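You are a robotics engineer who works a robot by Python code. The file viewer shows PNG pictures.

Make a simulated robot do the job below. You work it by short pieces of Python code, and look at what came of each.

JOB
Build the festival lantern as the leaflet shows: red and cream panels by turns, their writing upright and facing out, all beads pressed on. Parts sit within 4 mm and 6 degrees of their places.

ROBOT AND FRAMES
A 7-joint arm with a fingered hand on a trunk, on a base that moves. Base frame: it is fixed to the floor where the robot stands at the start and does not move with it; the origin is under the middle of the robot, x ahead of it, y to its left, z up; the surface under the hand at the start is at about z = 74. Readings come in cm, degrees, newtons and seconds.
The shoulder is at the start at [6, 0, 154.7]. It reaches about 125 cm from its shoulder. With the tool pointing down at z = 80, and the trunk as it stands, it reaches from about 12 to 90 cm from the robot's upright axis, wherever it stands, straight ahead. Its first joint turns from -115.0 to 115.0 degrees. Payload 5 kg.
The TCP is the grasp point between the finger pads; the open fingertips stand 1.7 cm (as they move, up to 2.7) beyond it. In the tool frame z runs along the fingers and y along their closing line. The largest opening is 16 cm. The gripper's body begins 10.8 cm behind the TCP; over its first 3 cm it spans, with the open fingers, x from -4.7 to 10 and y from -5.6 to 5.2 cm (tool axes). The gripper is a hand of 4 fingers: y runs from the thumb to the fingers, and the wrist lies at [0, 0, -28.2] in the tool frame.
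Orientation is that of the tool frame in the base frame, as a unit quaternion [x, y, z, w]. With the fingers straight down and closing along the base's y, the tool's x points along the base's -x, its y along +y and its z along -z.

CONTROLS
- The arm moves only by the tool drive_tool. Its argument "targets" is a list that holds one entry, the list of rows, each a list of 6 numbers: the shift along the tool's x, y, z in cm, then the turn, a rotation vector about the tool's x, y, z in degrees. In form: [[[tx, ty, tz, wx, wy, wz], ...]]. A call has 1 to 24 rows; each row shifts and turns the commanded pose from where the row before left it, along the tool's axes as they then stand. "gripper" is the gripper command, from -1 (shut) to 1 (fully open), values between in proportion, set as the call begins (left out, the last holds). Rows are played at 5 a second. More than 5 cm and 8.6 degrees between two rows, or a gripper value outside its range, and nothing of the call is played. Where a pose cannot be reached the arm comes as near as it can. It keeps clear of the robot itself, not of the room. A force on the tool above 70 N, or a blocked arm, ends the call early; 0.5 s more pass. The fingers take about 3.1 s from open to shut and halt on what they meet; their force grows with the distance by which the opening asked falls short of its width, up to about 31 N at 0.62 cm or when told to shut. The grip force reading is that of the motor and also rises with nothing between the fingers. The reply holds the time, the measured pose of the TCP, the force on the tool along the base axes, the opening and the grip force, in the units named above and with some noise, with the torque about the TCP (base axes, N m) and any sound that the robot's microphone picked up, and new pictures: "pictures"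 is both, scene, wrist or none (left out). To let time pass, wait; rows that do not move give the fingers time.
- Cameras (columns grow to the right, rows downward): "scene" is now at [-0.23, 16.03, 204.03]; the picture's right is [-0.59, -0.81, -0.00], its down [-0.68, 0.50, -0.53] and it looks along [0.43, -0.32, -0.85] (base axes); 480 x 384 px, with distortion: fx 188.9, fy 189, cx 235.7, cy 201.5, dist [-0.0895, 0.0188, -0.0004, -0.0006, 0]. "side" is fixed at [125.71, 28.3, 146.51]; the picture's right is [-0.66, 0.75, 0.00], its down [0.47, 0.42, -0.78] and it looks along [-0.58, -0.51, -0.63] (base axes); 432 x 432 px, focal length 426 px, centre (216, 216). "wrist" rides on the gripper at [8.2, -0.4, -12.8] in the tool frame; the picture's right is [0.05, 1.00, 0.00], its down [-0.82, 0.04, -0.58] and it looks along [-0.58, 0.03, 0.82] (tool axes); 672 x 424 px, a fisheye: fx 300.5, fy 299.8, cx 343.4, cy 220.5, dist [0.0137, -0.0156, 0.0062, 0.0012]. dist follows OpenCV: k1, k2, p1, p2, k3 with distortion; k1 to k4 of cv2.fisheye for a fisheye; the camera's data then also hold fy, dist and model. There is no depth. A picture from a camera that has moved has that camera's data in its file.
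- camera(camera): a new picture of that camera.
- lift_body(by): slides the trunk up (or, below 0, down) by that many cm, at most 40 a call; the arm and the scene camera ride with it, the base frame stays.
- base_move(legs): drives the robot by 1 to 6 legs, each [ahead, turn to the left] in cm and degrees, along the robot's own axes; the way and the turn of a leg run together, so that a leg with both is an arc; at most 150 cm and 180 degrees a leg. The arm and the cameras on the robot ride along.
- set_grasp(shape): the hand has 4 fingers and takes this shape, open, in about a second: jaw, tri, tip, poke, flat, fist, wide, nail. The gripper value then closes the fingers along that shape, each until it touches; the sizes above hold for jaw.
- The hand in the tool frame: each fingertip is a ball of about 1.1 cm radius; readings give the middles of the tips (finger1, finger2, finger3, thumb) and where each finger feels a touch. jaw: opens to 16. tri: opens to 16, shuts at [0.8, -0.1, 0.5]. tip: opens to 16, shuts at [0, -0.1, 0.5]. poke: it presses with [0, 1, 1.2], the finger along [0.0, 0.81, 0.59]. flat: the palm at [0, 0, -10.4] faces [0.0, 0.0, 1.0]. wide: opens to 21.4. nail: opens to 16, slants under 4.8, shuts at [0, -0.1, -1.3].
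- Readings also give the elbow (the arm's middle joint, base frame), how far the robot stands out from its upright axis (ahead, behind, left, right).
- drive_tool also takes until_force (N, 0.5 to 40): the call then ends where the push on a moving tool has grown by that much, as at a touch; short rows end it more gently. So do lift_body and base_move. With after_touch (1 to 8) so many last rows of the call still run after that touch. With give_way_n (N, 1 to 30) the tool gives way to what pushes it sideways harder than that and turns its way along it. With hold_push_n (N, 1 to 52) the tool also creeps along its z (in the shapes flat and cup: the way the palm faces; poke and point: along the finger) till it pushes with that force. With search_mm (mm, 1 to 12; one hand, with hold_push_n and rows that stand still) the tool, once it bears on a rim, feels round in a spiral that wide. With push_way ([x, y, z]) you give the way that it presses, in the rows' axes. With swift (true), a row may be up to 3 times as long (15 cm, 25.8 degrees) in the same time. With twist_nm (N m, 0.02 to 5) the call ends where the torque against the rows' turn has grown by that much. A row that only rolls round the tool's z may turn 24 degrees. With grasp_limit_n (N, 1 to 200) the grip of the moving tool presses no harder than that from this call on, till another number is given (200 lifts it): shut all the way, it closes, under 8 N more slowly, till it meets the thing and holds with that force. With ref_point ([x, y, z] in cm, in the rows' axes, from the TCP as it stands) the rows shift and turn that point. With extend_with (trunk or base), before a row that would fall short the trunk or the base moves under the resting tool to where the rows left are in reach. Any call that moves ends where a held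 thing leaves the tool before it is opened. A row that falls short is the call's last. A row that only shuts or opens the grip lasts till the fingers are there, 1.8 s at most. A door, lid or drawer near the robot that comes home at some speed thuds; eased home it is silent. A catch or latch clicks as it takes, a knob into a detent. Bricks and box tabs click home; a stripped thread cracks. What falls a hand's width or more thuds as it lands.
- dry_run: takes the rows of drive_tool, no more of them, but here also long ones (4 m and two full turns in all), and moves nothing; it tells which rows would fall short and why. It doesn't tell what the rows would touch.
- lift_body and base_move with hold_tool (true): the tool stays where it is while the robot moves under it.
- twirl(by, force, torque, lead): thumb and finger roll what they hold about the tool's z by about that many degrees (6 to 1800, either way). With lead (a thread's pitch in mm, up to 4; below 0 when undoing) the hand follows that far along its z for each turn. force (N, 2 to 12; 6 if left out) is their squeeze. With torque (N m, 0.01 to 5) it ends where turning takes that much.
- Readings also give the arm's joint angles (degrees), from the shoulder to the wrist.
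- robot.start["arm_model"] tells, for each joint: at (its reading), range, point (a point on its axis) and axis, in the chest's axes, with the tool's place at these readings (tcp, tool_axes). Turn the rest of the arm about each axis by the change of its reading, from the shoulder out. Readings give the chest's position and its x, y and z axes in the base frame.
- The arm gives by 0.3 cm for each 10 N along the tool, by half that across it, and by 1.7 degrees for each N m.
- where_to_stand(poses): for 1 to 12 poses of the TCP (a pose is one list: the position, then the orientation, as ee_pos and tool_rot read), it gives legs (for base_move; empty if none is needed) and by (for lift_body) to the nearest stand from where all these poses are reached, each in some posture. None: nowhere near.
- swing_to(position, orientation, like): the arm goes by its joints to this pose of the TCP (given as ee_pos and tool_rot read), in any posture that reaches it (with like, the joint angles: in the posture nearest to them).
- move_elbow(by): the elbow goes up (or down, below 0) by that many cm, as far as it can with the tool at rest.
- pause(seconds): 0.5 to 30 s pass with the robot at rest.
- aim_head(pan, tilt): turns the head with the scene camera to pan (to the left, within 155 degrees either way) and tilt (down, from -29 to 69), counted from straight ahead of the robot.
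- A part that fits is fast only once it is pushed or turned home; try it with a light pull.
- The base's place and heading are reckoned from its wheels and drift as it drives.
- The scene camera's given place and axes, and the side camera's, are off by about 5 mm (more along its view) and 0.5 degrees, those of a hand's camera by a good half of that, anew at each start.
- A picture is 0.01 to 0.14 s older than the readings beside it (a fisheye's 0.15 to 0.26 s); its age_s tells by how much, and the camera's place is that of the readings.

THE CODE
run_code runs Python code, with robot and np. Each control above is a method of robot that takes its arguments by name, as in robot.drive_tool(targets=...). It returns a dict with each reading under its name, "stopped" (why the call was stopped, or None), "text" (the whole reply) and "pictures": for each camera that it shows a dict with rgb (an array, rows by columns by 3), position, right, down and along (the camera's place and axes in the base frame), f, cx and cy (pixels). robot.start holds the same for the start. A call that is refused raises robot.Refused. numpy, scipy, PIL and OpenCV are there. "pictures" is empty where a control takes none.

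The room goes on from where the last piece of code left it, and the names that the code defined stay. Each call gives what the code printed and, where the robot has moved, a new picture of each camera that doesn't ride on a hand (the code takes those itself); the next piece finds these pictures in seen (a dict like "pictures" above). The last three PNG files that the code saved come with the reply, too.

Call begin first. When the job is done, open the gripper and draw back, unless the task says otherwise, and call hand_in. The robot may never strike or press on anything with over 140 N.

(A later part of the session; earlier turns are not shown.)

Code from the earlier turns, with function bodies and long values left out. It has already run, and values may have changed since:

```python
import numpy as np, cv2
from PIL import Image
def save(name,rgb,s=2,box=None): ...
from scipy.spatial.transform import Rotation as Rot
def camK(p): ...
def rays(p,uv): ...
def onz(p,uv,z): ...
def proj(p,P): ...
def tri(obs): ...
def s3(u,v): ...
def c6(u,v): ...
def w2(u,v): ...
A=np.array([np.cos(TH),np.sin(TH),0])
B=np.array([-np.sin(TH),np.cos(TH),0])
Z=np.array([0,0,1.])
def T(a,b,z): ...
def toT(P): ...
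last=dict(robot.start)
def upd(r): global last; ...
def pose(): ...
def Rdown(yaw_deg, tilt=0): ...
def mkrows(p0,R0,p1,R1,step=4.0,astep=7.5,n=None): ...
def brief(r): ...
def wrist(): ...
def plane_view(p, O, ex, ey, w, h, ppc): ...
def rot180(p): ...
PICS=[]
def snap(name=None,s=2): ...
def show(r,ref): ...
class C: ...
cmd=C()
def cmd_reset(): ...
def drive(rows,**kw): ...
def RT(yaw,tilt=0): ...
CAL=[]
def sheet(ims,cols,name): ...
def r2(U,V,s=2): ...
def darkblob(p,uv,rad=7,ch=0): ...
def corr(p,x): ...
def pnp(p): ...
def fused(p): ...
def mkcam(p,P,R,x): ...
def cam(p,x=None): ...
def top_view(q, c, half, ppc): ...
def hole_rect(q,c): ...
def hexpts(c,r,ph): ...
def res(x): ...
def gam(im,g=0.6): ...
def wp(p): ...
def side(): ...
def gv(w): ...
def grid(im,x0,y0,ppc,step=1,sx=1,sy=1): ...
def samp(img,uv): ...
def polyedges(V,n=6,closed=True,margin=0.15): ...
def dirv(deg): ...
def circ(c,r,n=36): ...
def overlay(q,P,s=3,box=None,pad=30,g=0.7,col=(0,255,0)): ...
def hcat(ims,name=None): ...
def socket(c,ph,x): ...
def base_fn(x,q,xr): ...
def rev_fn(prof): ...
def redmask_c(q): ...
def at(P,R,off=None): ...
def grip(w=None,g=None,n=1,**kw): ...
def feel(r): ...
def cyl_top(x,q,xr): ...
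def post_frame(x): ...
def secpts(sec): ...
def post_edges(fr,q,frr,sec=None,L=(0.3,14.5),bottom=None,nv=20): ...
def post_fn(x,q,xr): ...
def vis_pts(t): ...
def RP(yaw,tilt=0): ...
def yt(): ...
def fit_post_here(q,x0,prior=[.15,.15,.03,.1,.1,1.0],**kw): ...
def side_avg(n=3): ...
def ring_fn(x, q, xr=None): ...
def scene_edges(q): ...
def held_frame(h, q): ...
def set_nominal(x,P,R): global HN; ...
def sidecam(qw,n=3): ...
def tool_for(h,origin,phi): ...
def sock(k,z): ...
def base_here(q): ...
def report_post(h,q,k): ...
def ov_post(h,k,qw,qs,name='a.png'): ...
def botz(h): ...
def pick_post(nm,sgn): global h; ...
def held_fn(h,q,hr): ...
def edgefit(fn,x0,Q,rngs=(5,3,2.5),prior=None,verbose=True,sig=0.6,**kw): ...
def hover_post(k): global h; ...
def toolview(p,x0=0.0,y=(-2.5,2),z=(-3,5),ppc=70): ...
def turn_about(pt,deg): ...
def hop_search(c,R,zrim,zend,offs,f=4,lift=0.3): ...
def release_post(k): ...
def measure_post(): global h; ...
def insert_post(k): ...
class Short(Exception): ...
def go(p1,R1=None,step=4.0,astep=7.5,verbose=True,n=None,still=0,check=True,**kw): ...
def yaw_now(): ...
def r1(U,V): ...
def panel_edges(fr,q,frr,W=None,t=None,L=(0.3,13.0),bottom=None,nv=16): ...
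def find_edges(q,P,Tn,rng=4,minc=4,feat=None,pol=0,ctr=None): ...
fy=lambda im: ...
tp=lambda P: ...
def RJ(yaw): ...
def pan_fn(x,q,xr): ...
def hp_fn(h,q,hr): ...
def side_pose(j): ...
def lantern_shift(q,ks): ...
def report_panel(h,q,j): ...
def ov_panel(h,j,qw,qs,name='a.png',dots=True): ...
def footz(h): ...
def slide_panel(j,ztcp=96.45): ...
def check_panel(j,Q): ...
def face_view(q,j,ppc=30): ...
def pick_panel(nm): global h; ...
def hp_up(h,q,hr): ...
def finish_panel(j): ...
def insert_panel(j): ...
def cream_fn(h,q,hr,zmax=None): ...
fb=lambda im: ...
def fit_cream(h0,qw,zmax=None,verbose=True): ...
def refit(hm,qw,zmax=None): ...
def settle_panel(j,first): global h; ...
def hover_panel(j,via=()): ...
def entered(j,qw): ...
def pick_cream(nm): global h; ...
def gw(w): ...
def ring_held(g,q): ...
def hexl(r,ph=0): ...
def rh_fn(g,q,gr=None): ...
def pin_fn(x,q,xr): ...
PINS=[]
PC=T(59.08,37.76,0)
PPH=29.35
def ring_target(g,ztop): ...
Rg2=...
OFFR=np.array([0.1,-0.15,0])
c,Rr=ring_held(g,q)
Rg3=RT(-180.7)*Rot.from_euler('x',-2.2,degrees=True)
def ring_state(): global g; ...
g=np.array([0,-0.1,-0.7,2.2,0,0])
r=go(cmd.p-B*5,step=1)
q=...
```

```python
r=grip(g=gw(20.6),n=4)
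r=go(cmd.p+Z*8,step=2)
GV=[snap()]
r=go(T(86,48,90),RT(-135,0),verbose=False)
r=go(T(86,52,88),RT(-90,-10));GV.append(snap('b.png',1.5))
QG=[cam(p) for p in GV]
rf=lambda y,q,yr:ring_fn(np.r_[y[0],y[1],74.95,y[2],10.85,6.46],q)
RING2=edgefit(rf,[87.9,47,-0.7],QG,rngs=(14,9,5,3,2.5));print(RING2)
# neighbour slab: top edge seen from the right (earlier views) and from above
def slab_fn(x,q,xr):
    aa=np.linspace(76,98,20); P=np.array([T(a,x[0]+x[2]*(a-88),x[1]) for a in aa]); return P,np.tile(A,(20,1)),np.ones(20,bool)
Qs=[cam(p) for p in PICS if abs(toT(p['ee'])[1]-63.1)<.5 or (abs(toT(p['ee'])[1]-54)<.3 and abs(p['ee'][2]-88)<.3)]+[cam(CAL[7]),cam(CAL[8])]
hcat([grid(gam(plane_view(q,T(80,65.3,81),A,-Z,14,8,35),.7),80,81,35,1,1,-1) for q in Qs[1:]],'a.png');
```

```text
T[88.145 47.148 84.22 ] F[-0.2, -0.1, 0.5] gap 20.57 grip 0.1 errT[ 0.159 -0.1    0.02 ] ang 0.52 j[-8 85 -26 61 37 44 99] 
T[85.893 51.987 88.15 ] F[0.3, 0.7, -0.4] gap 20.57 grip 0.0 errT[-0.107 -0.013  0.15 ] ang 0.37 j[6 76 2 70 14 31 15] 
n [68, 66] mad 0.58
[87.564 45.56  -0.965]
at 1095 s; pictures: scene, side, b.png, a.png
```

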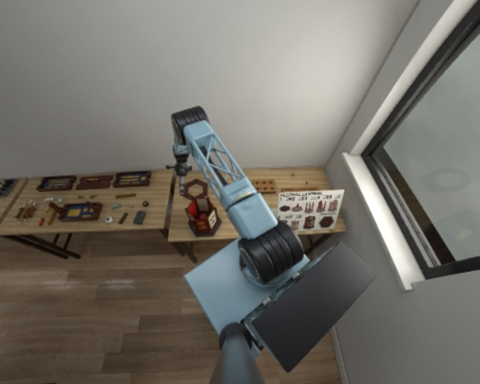

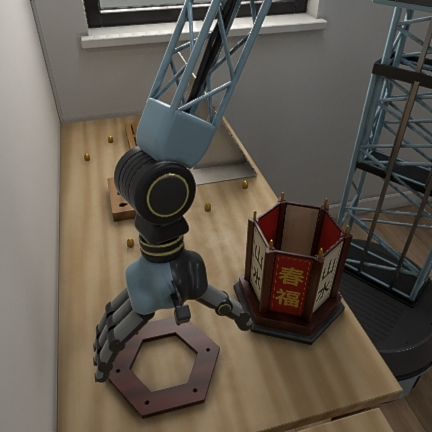

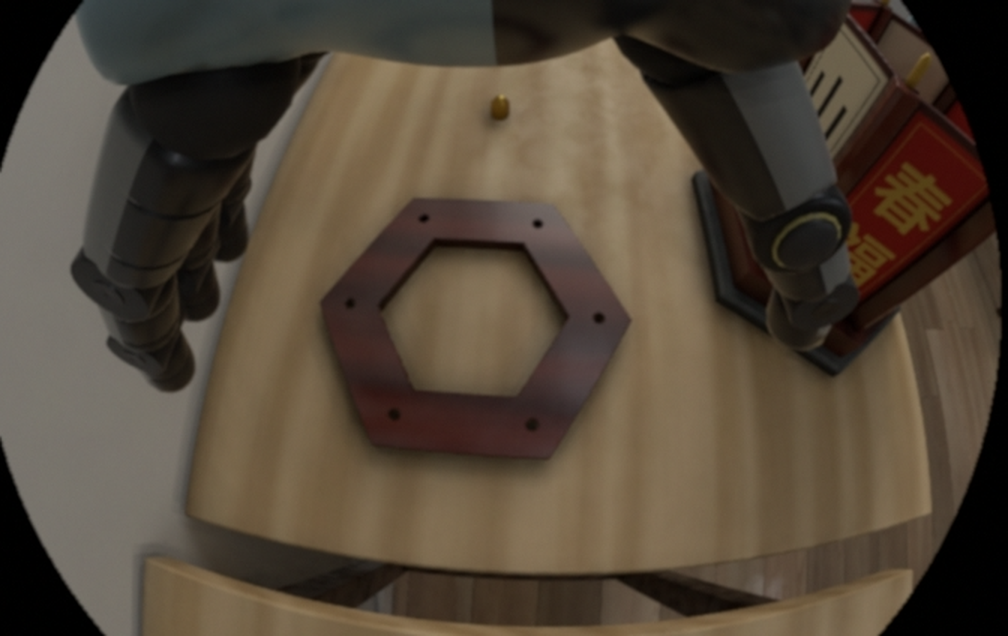

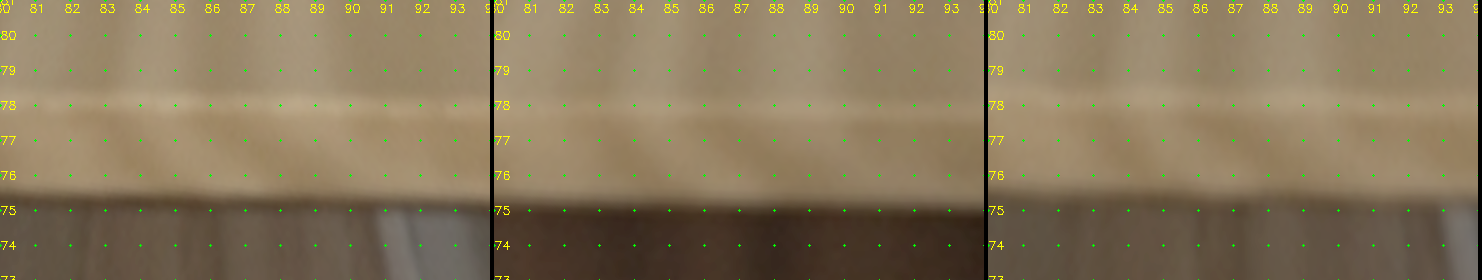

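```python
def edge_grab(c,Rg,f=18):
    go(at(c+Z*79,Rg,OFFR),Rg,step=3,gripper=gw(20.2),verbose=False)
    r=go(at(c+Z*75.2,Rg,OFFR),Rg,step=0.8,until_force=4,verbose=False)
    r=go(at(c+Z*73.6,Rg,OFFR),Rg,step=0.15,until_force=3)
    z=toT(cam(snap())['P'])[2];print('touch z',z,last['touch'])
    if z>74.5: raise Short('high touch')
    go(at(c+Z*(z+0.55),Rg,OFFR),Rg,step=0.3,verbose=False)
    r=grip(g=-1,n=3,grasp_limit_n=f);print(feel(r))
OFFR=np.array([0,-0.12,0])
Rg=RT(-60.96)
go(T(87.5,46,88),Rg,verbose=False)
edge_grab(T(87.56,45.56,0),Rg,12)
Rg2=RT(-90.7)
r=go(cmd.p+Z*0.7,step=0.25)
r=go(at(T(87,53.8,0)+Z*cmd.p[2],Rg2,OFFR),Rg2,step=0.8,astep=2.5)
r=go(cmd.p-Z*0.8,step=0.2,until_force=3)
r=grip(g=gw(20.2),n=3)
r=go(cmd.p+Z*5,step=1.5,verbose=False)
q=cam(snap('a.png',1.5))
RING2=edgefit(rf,[87,53.8,29.3],[q],rngs=(14,9,5,3,2.5));print(RING2,toT(q['P']))
```

```text
T[87.609 45.63  74.13 ] F[0.2, -0.2, 1.3] gap 20.14 grip 0.0 errT[-0.056  0.012  0.53 ] ang 0.11 j[6 92 -0 53 1 35 -3] STOP stopped in row 10: the force on the tool changed by as much as was ask
touch z 74.17590112217245 [[3.02, 11.22, 0.25], [-0.02, 11.23, 0.2], [-3.01, 11.23, 0.19], None]
{'stopped': None, 'mean force': [-0.16, -0.09, 2.11], 'finger_gap': 18.5, 'grip_force': 11.5, 'fingertips': [[2.99, 10.33, -0.11], [-0.05, 10.28, -0.08], [-2.97, 10.27, -0.11], [0.02, -10.49, -0.37]], 'touch': [[3.05, 9.51, -0.15], [0.06, 9.47, -0.07], [-3.03, 9.5, -0.28], [-0.02, -9.53, -0.31]]}
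T[87.556 45.656 75.45 ] F[-0.2, 0.8, -1.9] gap 18.46 grip 12.2 errT[-0.143  0.037  0.003] ang 0.42 j[6 90 -0 55 1 35 -3] 
T[87.274 53.689 75.97 ] F[-1.8, -2.0, 7.7] gap 17.53 grip 5.2 errT[ 0.154 -0.109  0.522] ang 0.85 j[-1 94 -6 43 10 43 27] 
T[87.296 53.822 76.39 ] F[0.2, -0.6, 5.3] gap 17.28 grip 4.7 errT[0.022 0.133 1.22 ] ang 0.78 j[-1 94 -6 43 10 44 27] STOP stopped in row 2: the force on the tool changed by as much as was aske
n [40] mad 0.47
[86.471 55.131 39.907] [87.192 53.951 80.895]
at 1114 s; pictures: scene, side, a.png
```

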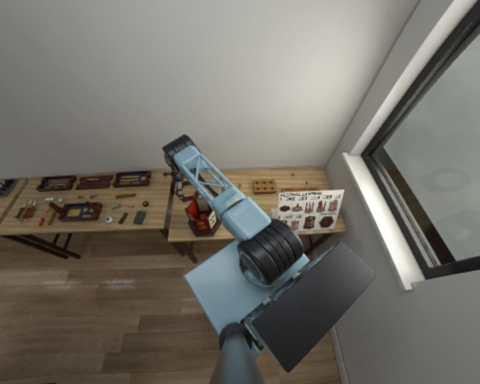

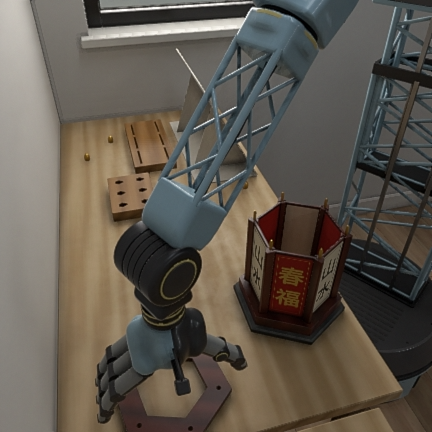

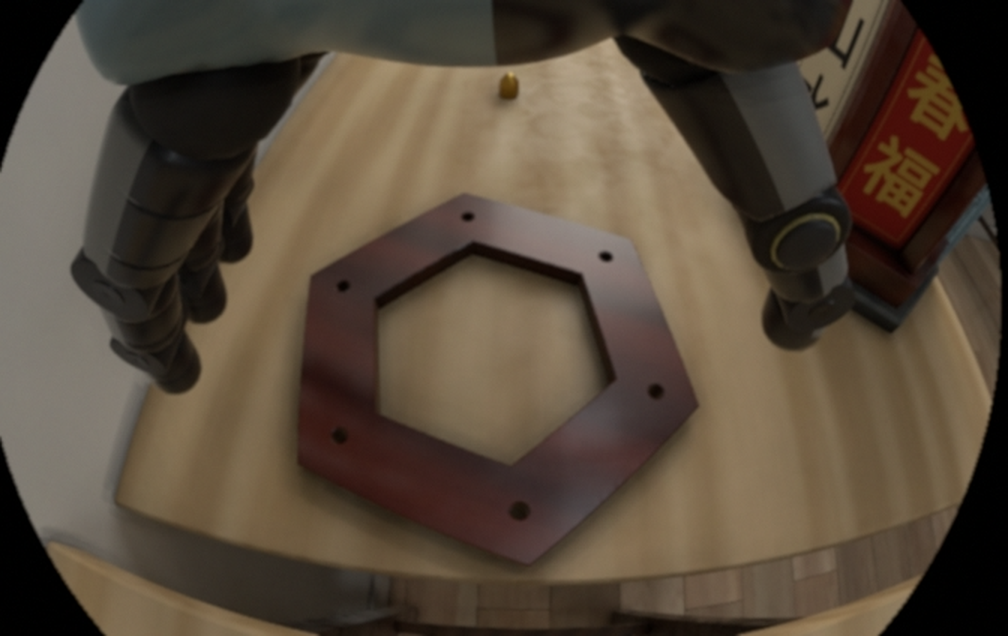

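```python
pts=onz(q,[r2(*u,1.5) for u in [(467,216),(606,257),(656,391),(520,511),(340,435),(343,286)]],74.95)
c0=toT(pts.mean(0));d0=toT(pts[3])-c0;ph0=np.degrees(np.arctan2(d0[1],d0[0]));print(c0,ph0)
RING2=edgefit(rf,[c0[0],c0[1],ph0],[q],rngs=(5,3,2.5));print(RING2)
```

```text
[87.251 50.855 74.95 ] 100.79070073519148
n [61] mad 0.43
[ 87.344  50.921 100.675]
at 1114 s; pictures: none, as the robot has not moved
```

```python
go(T(87,48,92),RT(-90),verbose=False)
go(T(88,48,92),RT(-145),verbose=False)
Rg=RT(-199.3); c=T(87.34,50.92,0); OFFR=np.array([0,-0.05,0])
go(at(c+Z*84,Rg,OFFR),Rg,gripper=gw(20.2))
r=go(at(c+Z*74.78,Rg,OFFR),Rg,step=0.7,until_force=4)
r=grip(g=gw(18.95),n=4,grasp_limit_n=4);print(feel(r))
Rg2=RT(-180.7)
r=go(at(T(87.3,52.75,74.8),Rg2,OFFR),Rg2,step=0.3,astep=1.5,until_force=7)
q=cam(snap());print(feel(last))
g=edgefit(rh_fn,[0,0,-0.2,0,0,0],[q],rngs=(9,6,4,3,2.5),prior=[.5,.5,.5,2,2,2]);c,Rr=ring_held(g,q);print(g,toT(c))
```

```text
T[87.312 50.9   84.16 ] F[-0.3, -0.2, 0.2] gap 20.42 grip 0.0 errT[-0.011  0.028  0.16 ] ang 0.33 j[-10 85 -26 59 40 44 119] 
T[87.429 50.773 74.75 ] F[0.7, -0.8, -0.6] gap 20.42 grip 0.1 errT[ 0.106 -0.099 -0.03 ] ang 0.26 j[-8 96 -26 47 40 44 122] 
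{'stopped': None, 'mean force': [0.2, 0.15, 0.49], 'finger_gap': 18.87, 'grip_force': 0.2, 'fingertips': [[3.03, 10.48, -0.32], [-0.01, 10.56, -0.31], [-2.97, 10.55, -0.36], [0.04, -10.81, -0.52]], 'touch': [[2.99, 10.5, 0.7], None, None, [-0.07, -10.09, -0.05]]}
T[87.441 52.74  74.91 ] F[-0.4, -0.1, 1.7] gap 18.97 grip 1.0 errT[0.142 0.04  0.11 ] ang 0.49 j[-7 97 -24 44 35 45 107] 
{'stopped': None, 'mean force': [-0.65, -0.48, 1.19], 'finger_gap': 18.97, 'grip_force': 0.8, 'fingertips': [[2.99, 10.42, -0.22], [-0.02, 10.31, -0.18], [-2.99, 10.2, -0.12], [0.04, -10.81, -0.52]], 'touch': [[3.11, 9.45, -0.34], None, [-3.02, 10.21, 0.82], [-0.08, -9.58, -0.52]]}
n [152] mad 0.32
[ 0.081 -0.17  -0.287  0.334  0.201  3.55 ] [87.531 52.832 75.134]
at 1129 s; pictures: scene, side
```

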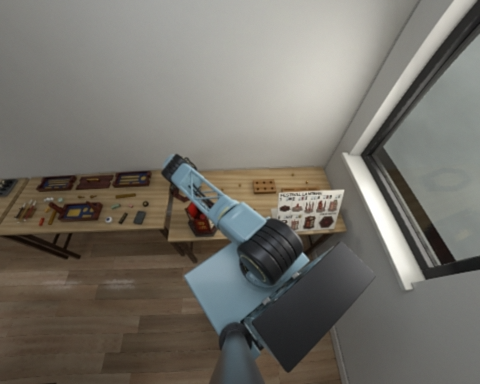

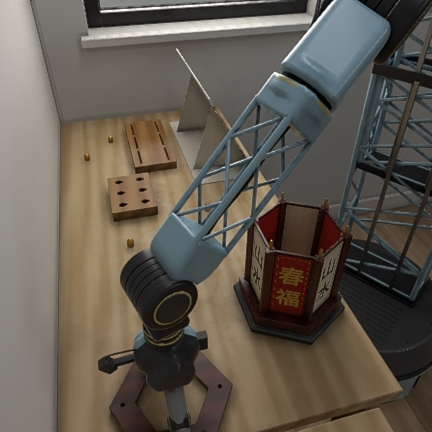

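```python
r=grip(g=-1,n=2,grasp_limit_n=8);q=ring_state()
r=grip(g=gw(19.2),n=3)
r=go(T(87.45,52.75,75.0),Rg3,step=0.15,astep=0.5,until_force=4)
r=go(T(87.45,52.8,74.4),Rg3,step=0.12,until_force=3.5)
r=grip(g=-1,n=3,grasp_limit_n=12);print(feel(r))
g=np.array([0,0,-0.7,2.2,0,0]);q=ring_state();print(toT(ring_held(g,q)[0]),[toT(q['P']+q['R'].apply(t)) for t in q['tips']])
```

```text
g [ 0.075 -0.186 -0.255  0.309  0.317  3.547] tip centres below ring top [ 0.166  0.09   0.213 -0.131] F [-0.65, -1.22, 2.2] gap 18.89 tips y [ 10.37  10.21  10.12 -10.66] t 1129.9
T[87.452 52.557 75.01 ] F[0.3, -0.2, -0.1] gap 19.23 grip 0.1 errT[ 0.002 -0.193  0.01 ] ang 0.19 j[-8 98 -26 42 34 47 110] 
T[87.503 52.791 74.43 ] F[0.5, -1.1, 0.8] gap 19.26 grip 0.1 errT[ 0.053 -0.009  0.03 ] ang 0.10 j[-8 99 -26 40 34 47 110] 
{'stopped': None, 'mean force': [-0.65, -0.52, 1.68], 'finger_gap': 19.21, 'grip_force': 12.0, 'fingertips': [[2.99, 10.42, -0.32], [0.02, 10.29, -0.21], [-2.9, 10.08, -0.01], [0.03, -10.68, -0.66]], 'touch': [[3.1, 9.57, -0.25], [0.07, 9.21, -0.3], [-3.01, 9.43, 0.01], [-0.08, -9.58, -1.09]]}
g [ 0.023 -0.076 -0.668  2.609 -0.138  3.622] tip centres below ring top [ 0.047 -0.015  0.198  0.491] F [-0.23, -0.4, 2.84] gap 19.22 tips y [ 10.41  10.29  10.08 -10.68] t 1135.5
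[87.569 52.868 75.105] [array([90.417, 42.322, 75.014]), array([87.399, 42.493, 75.085]), array([84.482, 42.742, 74.882]), array([87.744, 63.461, 74.649])]
at 1136 s; pictures: scene, side
```

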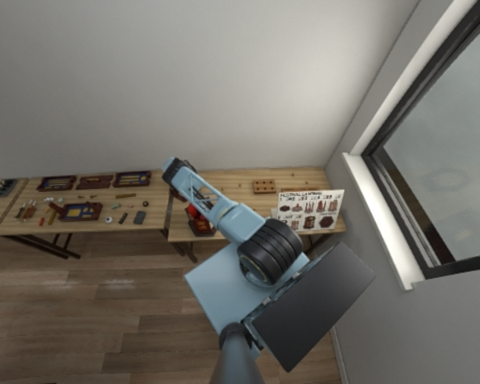

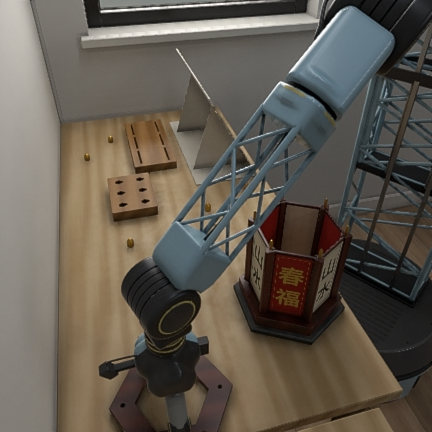

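```python
r=grip(g=gw(19.35),n=3)
Rg3=RT(-184.2)*Rot.from_euler('x',-3.4,degrees=True)
r=go(T(87.5,52.85,74.55),Rg3,step=0.15,astep=0.5,until_force=5)
r=go(T(87.5,52.85,74.0),Rg3,step=0.1,until_force=3.5)
r=go(cmd.p+Z*0.15,step=0.15)
r=grip(g=-1,n=3,grasp_limit_n=12);print(feel(r))
g=np.array([0,0,-0.9,3.4,0,0]);q=ring_state();print(toT(ring_held(g,q)[0]),[toT(q['P']+q['R'].apply(t)) for t in q['tips']])
```

```text
T[87.387 52.919 74.63 ] F[0.0, -0.5, 0.2] gap 19.53 grip 0.0 errT[-0.113  0.069  0.08 ] ang 0.44 j[-8 99 -27 39 34 49 115] 
T[87.391 52.874 74.02 ] F[0.8, 1.3, 0.1] gap 19.53 grip 0.1 errT[-0.109  0.024  0.02 ] ang 0.37 j[-8 100 -28 38 34 49 115] 
T[87.325 52.867 74.25 ] F[0.2, -0.3, -0.4] gap 19.4 grip 0.1 errT[-0.162  0.014  0.098] ang 0.37 j[-8 100 -27 38 34 49 115] 
{'stopped': None, 'mean force': [-0.07, -0.22, 1.88], 'finger_gap': 18.7, 'grip_force': 12.1, 'fingertips': [[2.97, 10.34, -0.18], [0.02, 10.31, -0.15], [-3.02, 10.26, -0.16], [0.0, -10.86, -0.59]], 'touch': [[3.05, 9.36, -0.33], [0.05, 9.35, -0.19], [-2.94, 9.36, -0.2], [0.05, -9.48, -1.5]]}
g [-0.023 -0.066 -0.892  3.822  0.06   0.072] tip centres below ring top [0.18  0.218 0.12  1.021] F [-0.52, -0.3, 3.59] gap 18.66 tips y [ 10.19  10.18  10.1  -10.86] t 1142.4
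[87.427 52.889 75.164] [array([89.617, 42.399, 74.961]), array([86.707, 42.631, 74.926]), array([83.683, 42.951, 75.026]), array([88.277, 63.607, 74.163])]
at 1142 s; pictures: scene, side
```

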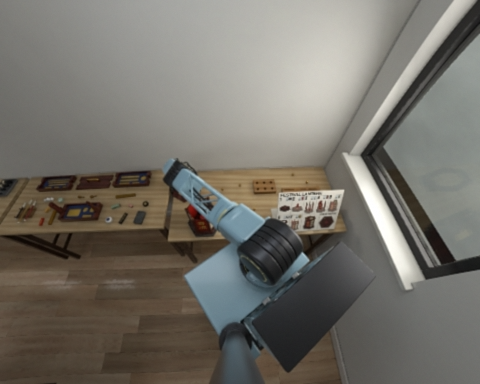

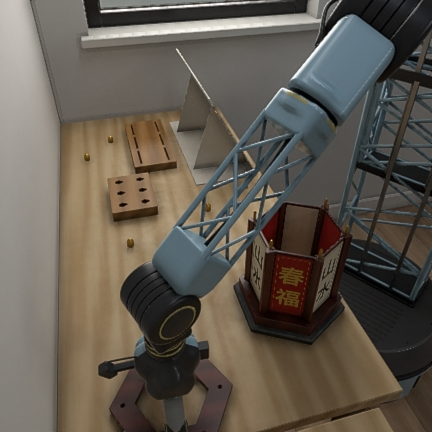

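```python
PIV=np.array([0,10.2,-0.15])
piv0=cmd.p+cmd.R.apply(PIV); R00=cmd.R
def tilt_to(th,shift=np.zeros(3),yaw=0,**kw):
    R=Rot.from_euler('z',yaw,degrees=True)*R00*Rot.from_euler('x',th,degrees=True)
    return go(piv0+shift-R.apply(PIV),R,step=0.4,astep=1.2,**kw)
r=tilt_to(2,T(0,-0.5,0.1),until_force=8)
if not r['stopped']:
    r=tilt_to(9,T(0,-0.5,0.1),until_force=8);q=ring_state()
if not r['stopped']:
    r=tilt_to(18,T(0,-0.3,0.1),yaw=3,until_force=8);q=ring_state()
    c,Rr=ring_held(g,q)
    print('left bottom edge',[toT(c+Rr.apply([s_*5.4,-9.37,1.05])) for s_ in(1,-1)],'right',toT(c+Rr.apply([0,9.37,1.05])),'thumb',toT(q['P']+q['R'].apply(q['tips'][3])))
save('a.png',rot180(PICS[-1]),1.5)
```

```text
T[87.552 52.288 74.65 ] F[-1.0, 1.7, 1.8] gap 18.66 grip 11.9 errT[ 0.082 -0.086  0.031] ang 0.50 j[-8 98 -26 42 35 47 113] 
T[87.557 52.41  75.81 ] F[-1.1, -0.6, 1.3] gap 18.56 grip 12.1 errT[ 0.089  0.063 -0.054] ang 0.64 j[-5 93 -20 51 38 39 103] 
g [-0.    -0.116 -0.793  4.062 -0.172  0.13 ] tip centres below ring top [0.023 0.072 0.    0.964] F [-0.79, -0.85, 1.18] gap 18.55 tips y [ 10.19  10.18  10.05 -10.86] t 1146.1
T[87.088 52.086 77.35 ] F[-1.4, -1.5, 1.5] gap 18.55 grip 12.1 errT[ 0.156 -0.228 -0.094] ang 0.37 j[2 88 -9 59 42 32 86] 
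g [-0.066 -0.152 -0.658  4.351  0.281 -0.071] tip centres below ring top [-0.08  -0.191 -0.212  0.88 ] F [-0.04, -0.82, 1.5] gap 18.54 tips y [ 10.14  10.09  10.05 -10.86] t 1148.7
left bottom edge [array([92.566, 61.176, 80.089]), array([81.768, 61.378, 80.029])] right [86.867 43.527 74.058] thumb [87.262 62.454 80.637]
at 1149 s; pictures: scene, side, a.png
```

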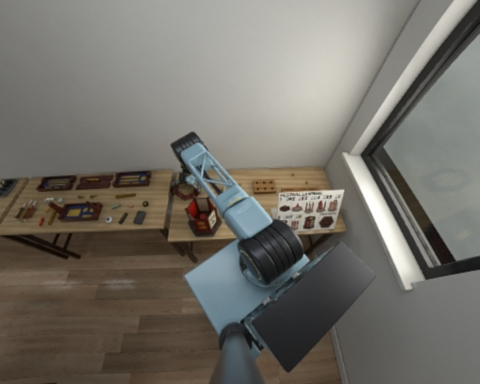

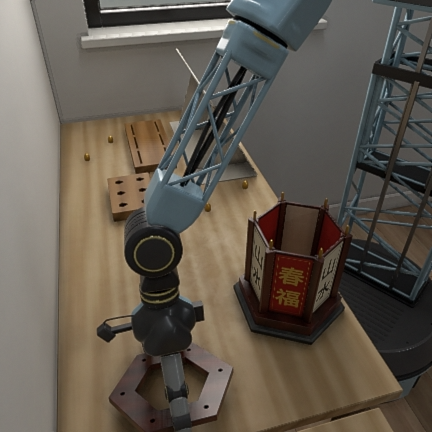

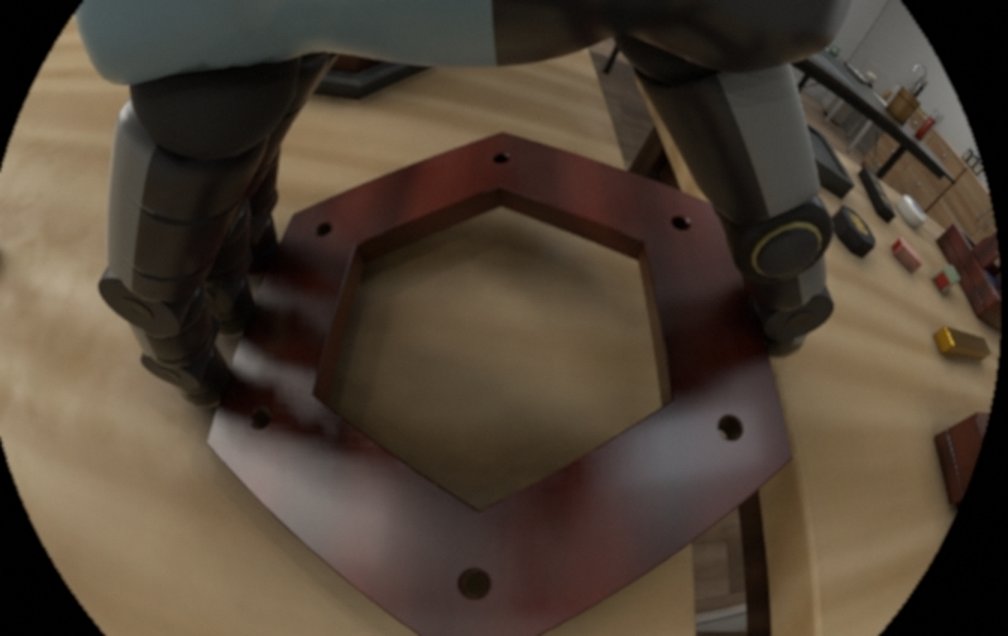

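```python
r=tilt_to(17,T(0,5.3,0.12),yaw=3,until_force=8);q=ring_state()
def rep():
    c,Rr=ring_held(g,q)
    print('left bottom edge',[toT(c+Rr.apply([s_*5.4,-9.37,1.05])) for s_ in(1,-1)],'right',toT(c+Rr.apply([0,9.37,1.05])),'thumb',toT(q['P']+q['R'].apply(q['tips'][3])))
rep()
if not r['stopped']:
    r=tilt_to(13,T(0,5.3,0.12),yaw=3,until_force=3);q=ring_state();rep();print(last['touch'])
```

```text
T[86.989 57.661 77.42 ] F[-1.5, -1.0, 2.2] gap 18.62 grip 11.9 errT[ 0.056 -0.294  0.13 ] ang 0.42 j[-3 92 -12 51 41 36 95] 
g [-0.074 -0.173 -0.575  4.191  0.33  -0.013] tip centres below ring top [-0.196 -0.246 -0.27   0.767] F [-0.55, -0.65, 2.66] gap 18.62 tips y [ 10.06  10.09  10.05 -10.86] t 1152.7
left bottom edge [array([92.461, 66.862, 79.762]), array([81.663, 67.09 , 79.758])] right [86.686 49.109 74.12 ] thumb [87.16  68.119 80.418]
T[86.885 57.749 77.03 ] F[-0.2, 0.1, 0.0] gap 18.54 grip 12.4 errT[-0.05  -0.339  0.439] ang 0.90 j[-5 93 -15 49 39 38 99] STOP stopped in row 4: the force on the tool changed by as much as was aske
g [-0.069 -0.197 -0.538  4.421 -0.016  0.002] tip centres below ring top [-0.343 -0.212 -0.173  0.77 ] F [-0.26, 0.27, 0.1] gap 18.54 tips y [ 10.16  10.02   9.92 -10.86] t 1154.5
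left bottom edge [array([92.489, 67.082, 78.94 ]), array([81.691, 67.298, 78.914])] right [86.739 49.087 74.096] thumb [87.18  68.339 79.524]
[[3.07, 9.2, 0.21], [-0.02, 9.17, 0.15], [-3.04, 9.19, 0.22], [0.0, -9.54, -1.42]]
at 1154 s; pictures: scene, side
```

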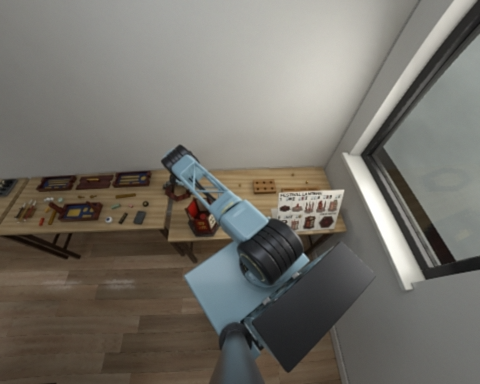

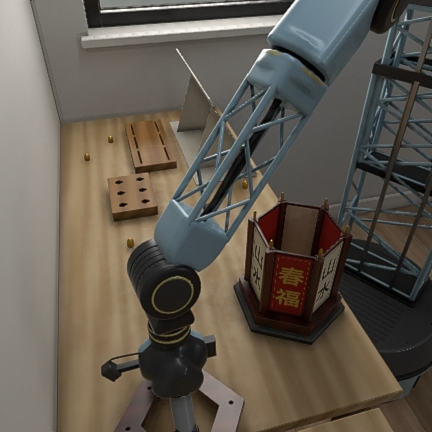

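```python
r=grip(g=gw(20.4),n=5);print(feel(r))
q=cam(snap()); g=edgefit(rh_fn,g,[q],rngs=(9,6,4,3,2.5),prior=[.5,.5,.5,3,3,3]);print(g);rep()
cR,RR_=ring_held(g,q)
r=go(cmd.p+Z*7+B*-1,step=1.5)
p=snap('a.png',1.5)
def rw_fn(x,q,xr=None):
    q2=dict(q);q2['P']=cR;q2['R']=RR_; return rh_fn(x,q2)
x=edgefit(rw_fn,np.zeros(6),[q,cam(p)],rngs=(4,3,2.5),prior=[.5,.5,.5,3,3,3]);print(x)
cR,RR_=ring_held(x,{'P':cR,'R':RR_});print(toT(cR),toT(RR_.apply([0,0,-1])),toT(RR_.apply([0,-1,0])))
```

```text
{'stopped': None, 'mean force': [0.16, -0.1, 0.14], 'finger_gap': 20.45, 'grip_force': 0.0, 'fingertips': [[3.03, 11.16, -0.93], [-0.05, 11.31, -0.85], [-2.95, 11.32, -0.87], [-0.06, -11.51, -1.17]]}
n [160] mad 0.29
[-0.079 -0.247 -0.348  2.553 -0.191  0.057]
left bottom edge [array([92.508, 67.283, 78.486]), array([81.71 , 67.501, 78.526])] right [86.726 49.18  74.106] thumb [87.153 68.935 80.287]
T[86.901 57.    83.93 ] F[0.4, -0.5, 0.1] gap 20.45 grip 0.0 errT[ 0.016  0.251 -0.1  ] ang 0.00 j[-5 84 -14 59 39 37 96] 
n [162, 173] mad 0.40
[ 0.048  0.026 -0.012  0.188 -0.016  0.161]
[86.963 58.011 77.332] [-0.001 -0.238  0.971] [0.023 0.971 0.238]
at 1159 s; pictures: scene, side, a.png
```

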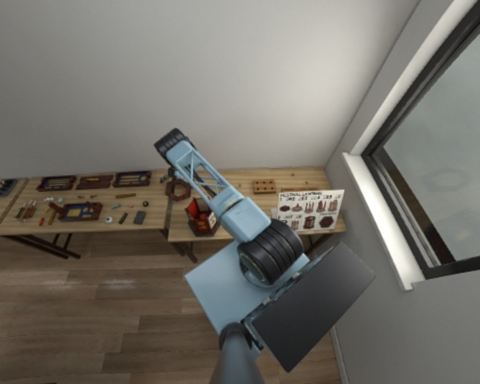

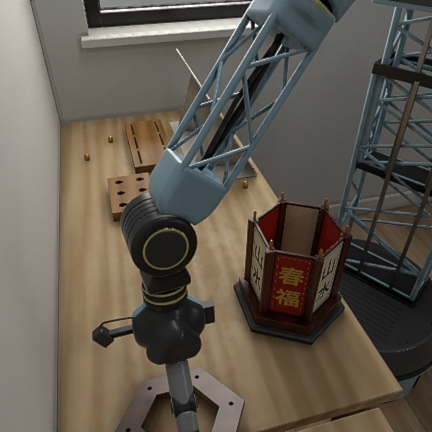

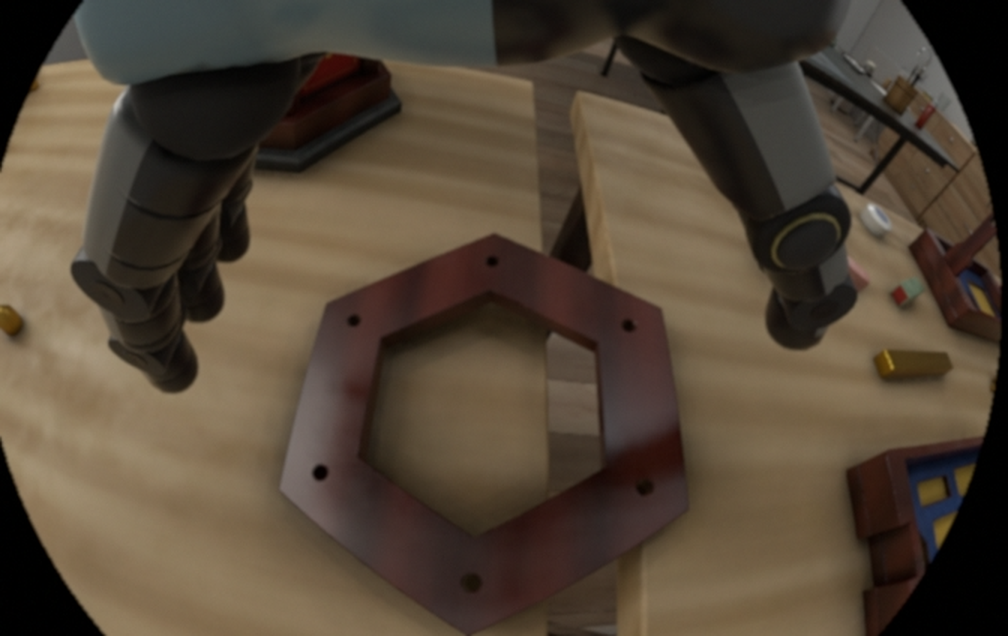

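```python
cR0=cR-Z*0.12
up=RR_.apply([0,0,-1])
TIPC=np.array([[3,10.3,-.15],[0,10.3,-.15],[-3,10.3,-.15],[0,-10.65,-.45]]); TIPO=np.array([[3,11.05,-.7],[0,11.05,-.7],[-3,11.05,-.7],[0,-11.2,-1.0]])
for al in(4,-4):
    Rg=RR_*Rot.from_euler('z',-60,degrees=True)*Rot.from_euler('y',al,degrees=True)*Rot.from_euler('x',-1.8,degrees=True)
    Pg=cR0-up*0.72-Rg.apply([0,-0.15,-0.15+0.32])
    W=Pg+Rg.apply(TIPC);print(al,'depth',(cR0-W)@up,'\n',toT(W),'\nopen thumb',toT(Pg+Rg.apply(TIPO[3])))
```

```text
4 depth [-0.136  0.073  0.283  0.431] 
 [[97.409 55.151 76.661]
 [95.853 52.719 75.848]
 [94.297 50.286 75.035]
 [77.972 63.409 78.082]] 
open thumb [77.468 63.538 78.66 ]
-4 depth [ 0.283  0.073 -0.136  0.431] 
 [[97.456 55.326 76.273]
 [95.9   52.794 75.866]
 [94.344 50.261 75.46 ]
 [77.993 63.442 78.09 ]] 
open thumb [77.528 63.633 78.684]
at 1159 s; pictures: none, as the robot has not moved
```

```python
Pg=Pg-up*0.6
print(toT(Pg),yt())
go(cmd.p+Z*4,verbose=False)
r=go(Pg+up*9,Rg,gripper=gw(20.1),step=2,astep=5)
r=go(Pg+up*2.5,Rg,step=1,until_force=4)
q=cam(snap()); g0=np.r_[q['R'].inv().apply(cR0-q['P']),0,4,0]; g0[3:]=np.degrees((q['R'].inv()*RR_*Rot.from_euler('z',-60,degrees=True)).as_rotvec())
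g=edgefit(rh_fn,g0,[q],rngs=(6,4,3,2.5),prior=[.5,.5,.5,3,3,3]);print(g0,g)
r=go(Pg,Rg,step=0.25,until_force=3)
q=cam(snap());print(feel(last))
if not r['stopped']:
    r=grip(g=-1,n=3,grasp_limit_n=18);print(feel(r))
    g[2]-=2.5;q=ring_state()
save('a.png',rot180(PICS[-1]),1.5)
```

```text
[87.094 58.22  76.084] -5 84 -14 59 39 37 96
T[87.05  56.062 84.86 ] F[-0.2, -1.1, 0.3] gap 19.89 grip 0.1 errT[-0.036 -0.016  0.035] ang 0.10 j[0 82 -4 59 21 36 46] 
T[87.136 57.839 78.54 ] F[0.3, 0.5, -0.1] gap 19.89 grip 0.1 errT[0.044 0.213 0.028] ang 0.24 j[-0 91 -5 49 21 38 48] 
n [156] mad 0.23
[-0.028 -0.257  1.39   1.852  4.044 -0.04 ] [-0.037 -0.315  1.222  1.472  3.996 -0.235]
T[86.99  58.197 76.06 ] F[-0.6, 0.0, -0.7] gap 19.89 grip 0.1 errT[-0.104 -0.024 -0.024] ang 0.14 j[-1 94 -5 44 21 39 49] 
{'stopped': None, 'mean force': [-0.08, 0.01, 0.29], 'finger_gap': 19.89, 'grip_force': 0.1, 'fingertips': [[2.99, 11.11, -0.77], [-0.01, 11.05, -0.67], [-3.01, 11.15, -0.88], [-0.07, -11.43, -1.04]]}
{'stopped': None, 'mean force': [-0.17, -0.35, 1.16], 'finger_gap': 19.18, 'grip_force': 17.5, 'fingertips': [[3.0, 10.43, -0.16], [-0.04, 10.28, -0.05], [-3.03, 10.36, -0.24], [-0.06, -10.72, -0.6]], 'touch': [[2.94, 9.29, -1.05], [0.11, 9.37, -0.84], [-3.0, 9.33, -0.72], [-0.01, -9.45, -1.6]]}
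g [-0.03  -0.115 -1.208  1.826  3.941 -0.17 ] tip centres below ring top [0.917 0.822 0.425 0.944] F [-0.27, -0.8, 2.69] gap 19.21 tips y [ 10.43  10.28  10.36 -10.72] t 1171.5
at 1172 s; pictures: scene, side, a.png
```

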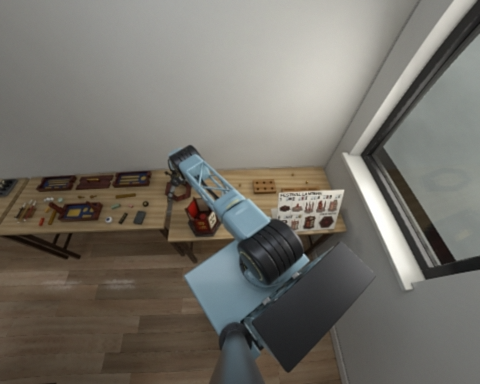

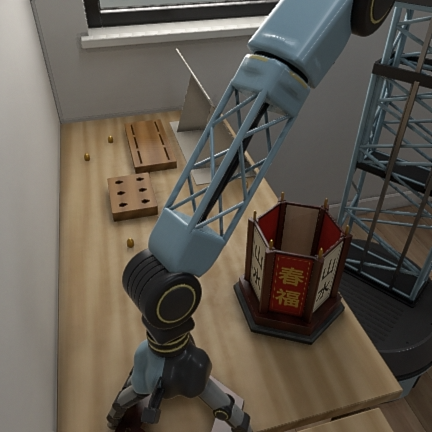

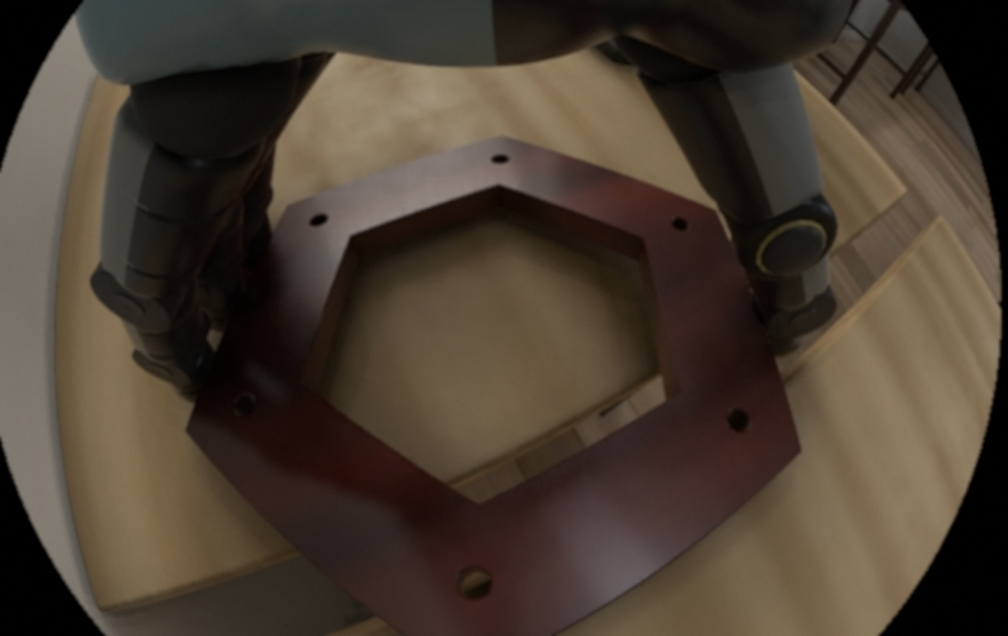

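```python
def ring_pose(g,c,yaw):
    R=RT(yaw)*Rot.from_rotvec(np.radians(g[3:6])).inv(); return np.array(c)-R.apply(g[:3]),R
r=go(cmd.p+Z*1.2,step=0.25);q=ring_state()
r=go(cmd.p-B*4+Z*0.3,step=0.6)
P,R=ring_pose(g,T(86,48,77.8),-121);r=go(P,R,step=0.7,astep=1.5);q=ring_state()
for i in range(2):
    go(cmd.p+T(-3,0,2),step=1.5,verbose=False);go(cmd.p+T(3,0,-2),step=1.5,verbose=False);q=ring_state()
```

```text
T[86.986 58.111 77.25 ] F[-0.3, -0.2, -1.9] gap 19.18 grip 17.8 errT[-0.086 -0.104 -0.028] ang 0.23 j[-1 92 -5 46 21 38 49] 
g [-0.028 -0.138 -1.165  1.79   3.556 -0.26 ] tip centres below ring top [0.858 0.784 0.407 0.971] F [-0.2, 0.02, -1.66] gap 19.18 tips y [ 10.43  10.28  10.36 -10.72] t 1173.3
T[87.076 54.073 77.66 ] F[0.1, -0.4, -1.7] gap 19.18 grip 17.7 errT[ 0.02  -0.123  0.087] ang 0.15 j[2 89 -4 53 21 35 45] 
T[86.261 47.866 76.67 ] F[-0.6, 0.0, -1.1] gap 19.11 grip 18.3 errT[ 0.135 -0.006  0.029] ang 0.35 j[-3 90 -14 54 17 39 54] 
g [-0.026 -0.13  -1.143  1.946  3.103 -0.16 ] tip centres below ring top [0.785 0.736 0.435 0.977] F [0.01, -0.01, -2.0] gap 19.11 tips y [ 10.43  10.28  10.27 -10.72] t 1178.2
g [-0.025 -0.128 -1.138  1.945  3.119 -0.161] tip centres below ring top [0.781 0.731 0.429 0.858] F [-0.2, 0.14, -2.06] gap 19.11 tips y [ 10.43  10.28  10.27 -10.67] t 1181.0
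g [-0.018 -0.128 -1.142  1.894  3.718 -0.15 ] tip centres below ring top [0.826 0.743 0.41  0.854] F [-0.14, 0.19, -2.11] gap 19.17 tips y [ 10.43  10.28  10.27 -10.67] t 1183.6
at 1184 s; pictures: scene, side
```

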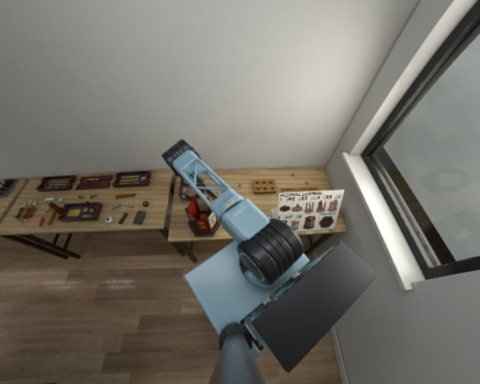

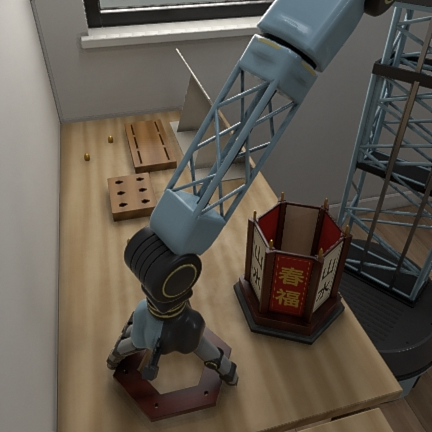

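```python
PYAW=PPH-120
r=go(cmd.p+Z*12,step=1.2);q=ring_state()
P,R=ring_pose(g,T(84,44,102),PYAW);r=go(P,R,step=1.2,astep=3);q=ring_state()
if g[2]>-0.95: raise Short('creep')
P,R=ring_pose(g,PC+Z*101.5,PYAW);r=go(P,R,step=1.2,astep=3);q=ring_state()
P,R=ring_pose(g,PC+Z*98.5,PYAW);r=go(P,R,step=0.6,until_force=4)
def ring_check():
    q=ring_state()
    c,Rr=ring_held(g,q); xh=-Rr.apply([1,0,0])
    print('centre',toT(c-PC),'phase %.2f'%(np.degrees(np.arctan2(xh@B,xh@A))+120),'tilt',np.degrees(toT(Rr.apply([0,0,-1]))[:2]))
    return q,c
q,c=ring_check()
def ov_ring(q):
    pins=np.vstack([circ(T(x[0],x[1],96.5),0.28,12)[0] for x in PINS])
    near=T(PINS[1][0],PINS[1][1],96.5);u,v=proj(q,near)[0].astype(int)
    hcat([overlay(q,pins,2,box=(100,0,580,360)),overlay(q,pins,14,box=(u-22,max(v-22,0),u+22,v+22),g=.5)],'a.png');
ov_ring(q)
```

```text
T[85.989 47.847 88.75 ] F[0.0, 0.1, -2.7] gap 19.17 grip 17.9 errT[-0.168 -0.016  0.087] ang 0.14 j[-5 77 -14 67 17 40 52] 
g [-0.02  -0.134 -1.131  1.863  3.625 -0.191] tip centres below ring top [0.815 0.737 0.409 0.836] F [0.21, 0.23, -1.93] gap 19.17 tips y [ 10.43  10.28  10.27 -10.67] t 1186.6
T[ 84.045  43.944 100.87 ] F[-0.2, 0.4, -0.9] gap 19.17 grip 18.0 errT[-0.125 -0.002 -0.005] ang 0.09 j[-1 61 -9 84 6 35 25] 
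g [-0.018 -0.126 -1.126  2.07   3.634 -0.106] tip centres below ring top [0.772 0.695 0.321 0.869] F [-0.12, 0.0, -2.03] gap 19.23 tips y [ 10.43  10.28  10.31 -10.67] t 1189.7
T[ 59.214  37.632 100.36 ] F[-0.1, 0.5, -1.6] gap 19.26 grip 18.2 errT[-0.031 -0.073 -0.021] ang 0.26 j[-8 48 -8 124 9 10 28] 
g [-0.03  -0.097 -1.133  2.144  3.496 -0.09 ] tip centres below ring top [0.761 0.691 0.325 0.892] F [-0.29, -0.17, -2.11] gap 19.26 tips y [ 10.43  10.28  10.31 -10.67] t 1195.0
T[59.276 37.647 97.39 ] F[0.9, 0.3, -2.3] gap 19.26 grip 18.0 errT[ 0.057 -0.072  0.019] ang 0.34 j[-8 51 -7 122 9 8 28] 
g [-0.032 -0.096 -1.129  2.137  3.492 -0.057] tip centres below ring top [0.759 0.689 0.322 0.887] F [0.05, 0.27, -2.48] gap 19.26 tips y [ 10.43  10.28  10.31 -10.67] t 1197.1
centre [ 0.081 -0.03  98.474] phase 29.04 tilt [0.165 0.042]
at 1197 s; pictures: scene, side, a.png
```

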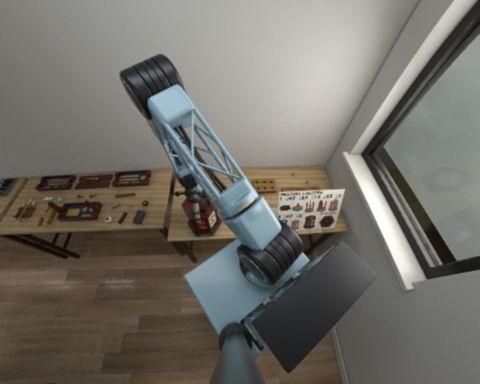

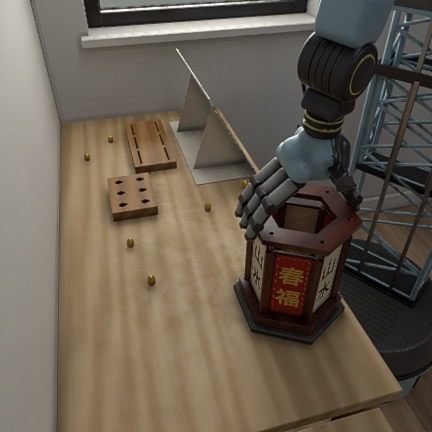

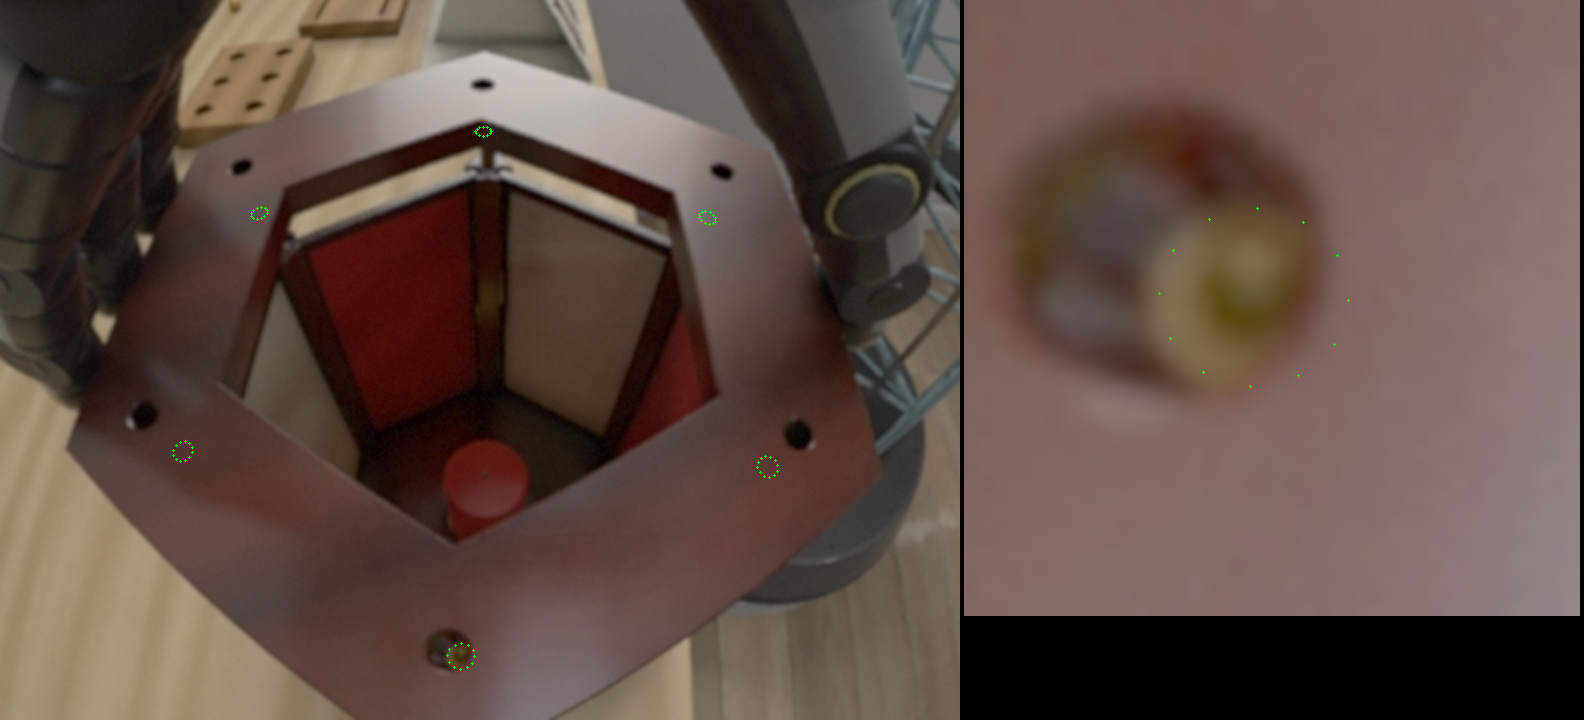

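```python
Rz=Rot.from_euler('z',0.25,degrees=True)
r=go(cmd.p+T(-0.07,0.025,-0.3),Rz*cmd.R,step=0.3)
q,c=ring_check()
d=(c-PC)*[1,1,0]
if np.linalg.norm(d)>0.07: go(cmd.p-0.6*d)
r=go(cmd.p-Z*3.0,step=0.15,until_force=4)
q,c=ring_check();ov_ring(q)
```

```text
T[59.201 37.671 97.09 ] F[0.4, 0.3, -2.0] gap 19.26 grip 18.1 errT[ 0.036 -0.052  0.013] ang 0.18 j[-8 52 -7 122 9 7 28] 
g [-0.032 -0.094 -1.129  2.173  3.489 -0.052] tip centres below ring top [0.752 0.682 0.316 0.893] F [0.25, 0.49, -1.88] gap 19.26 tips y [ 10.43  10.28  10.31 -10.67] t 1198.2
centre [ 0.04   0.031 98.167] phase 29.53 tilt [0.194 0.021]
T[59.208 37.604 94.83 ] F[0.0, -1.0, -1.2] gap 19.25 grip 17.9 errT[ 0.035 -0.107  0.75 ] ang 0.14 j[-8 54 -6 121 9 5 28] STOP stopped in row 17: the force on the tool changed by as much as was ask
g [-0.036 -0.143 -1.142  2.184  3.623 -0.293] tip centres below ring top [0.766 0.69  0.297 0.908] F [0.14, 0.05, -1.55] gap 19.25 tips y [ 10.43  10.28  10.14 -10.67] t 1202.7
centre [ 0.001 -0.105 95.994] phase 29.68 tilt [ 0.113 -0.146]
at 1203 s; pictures: scene, side, a.png
```

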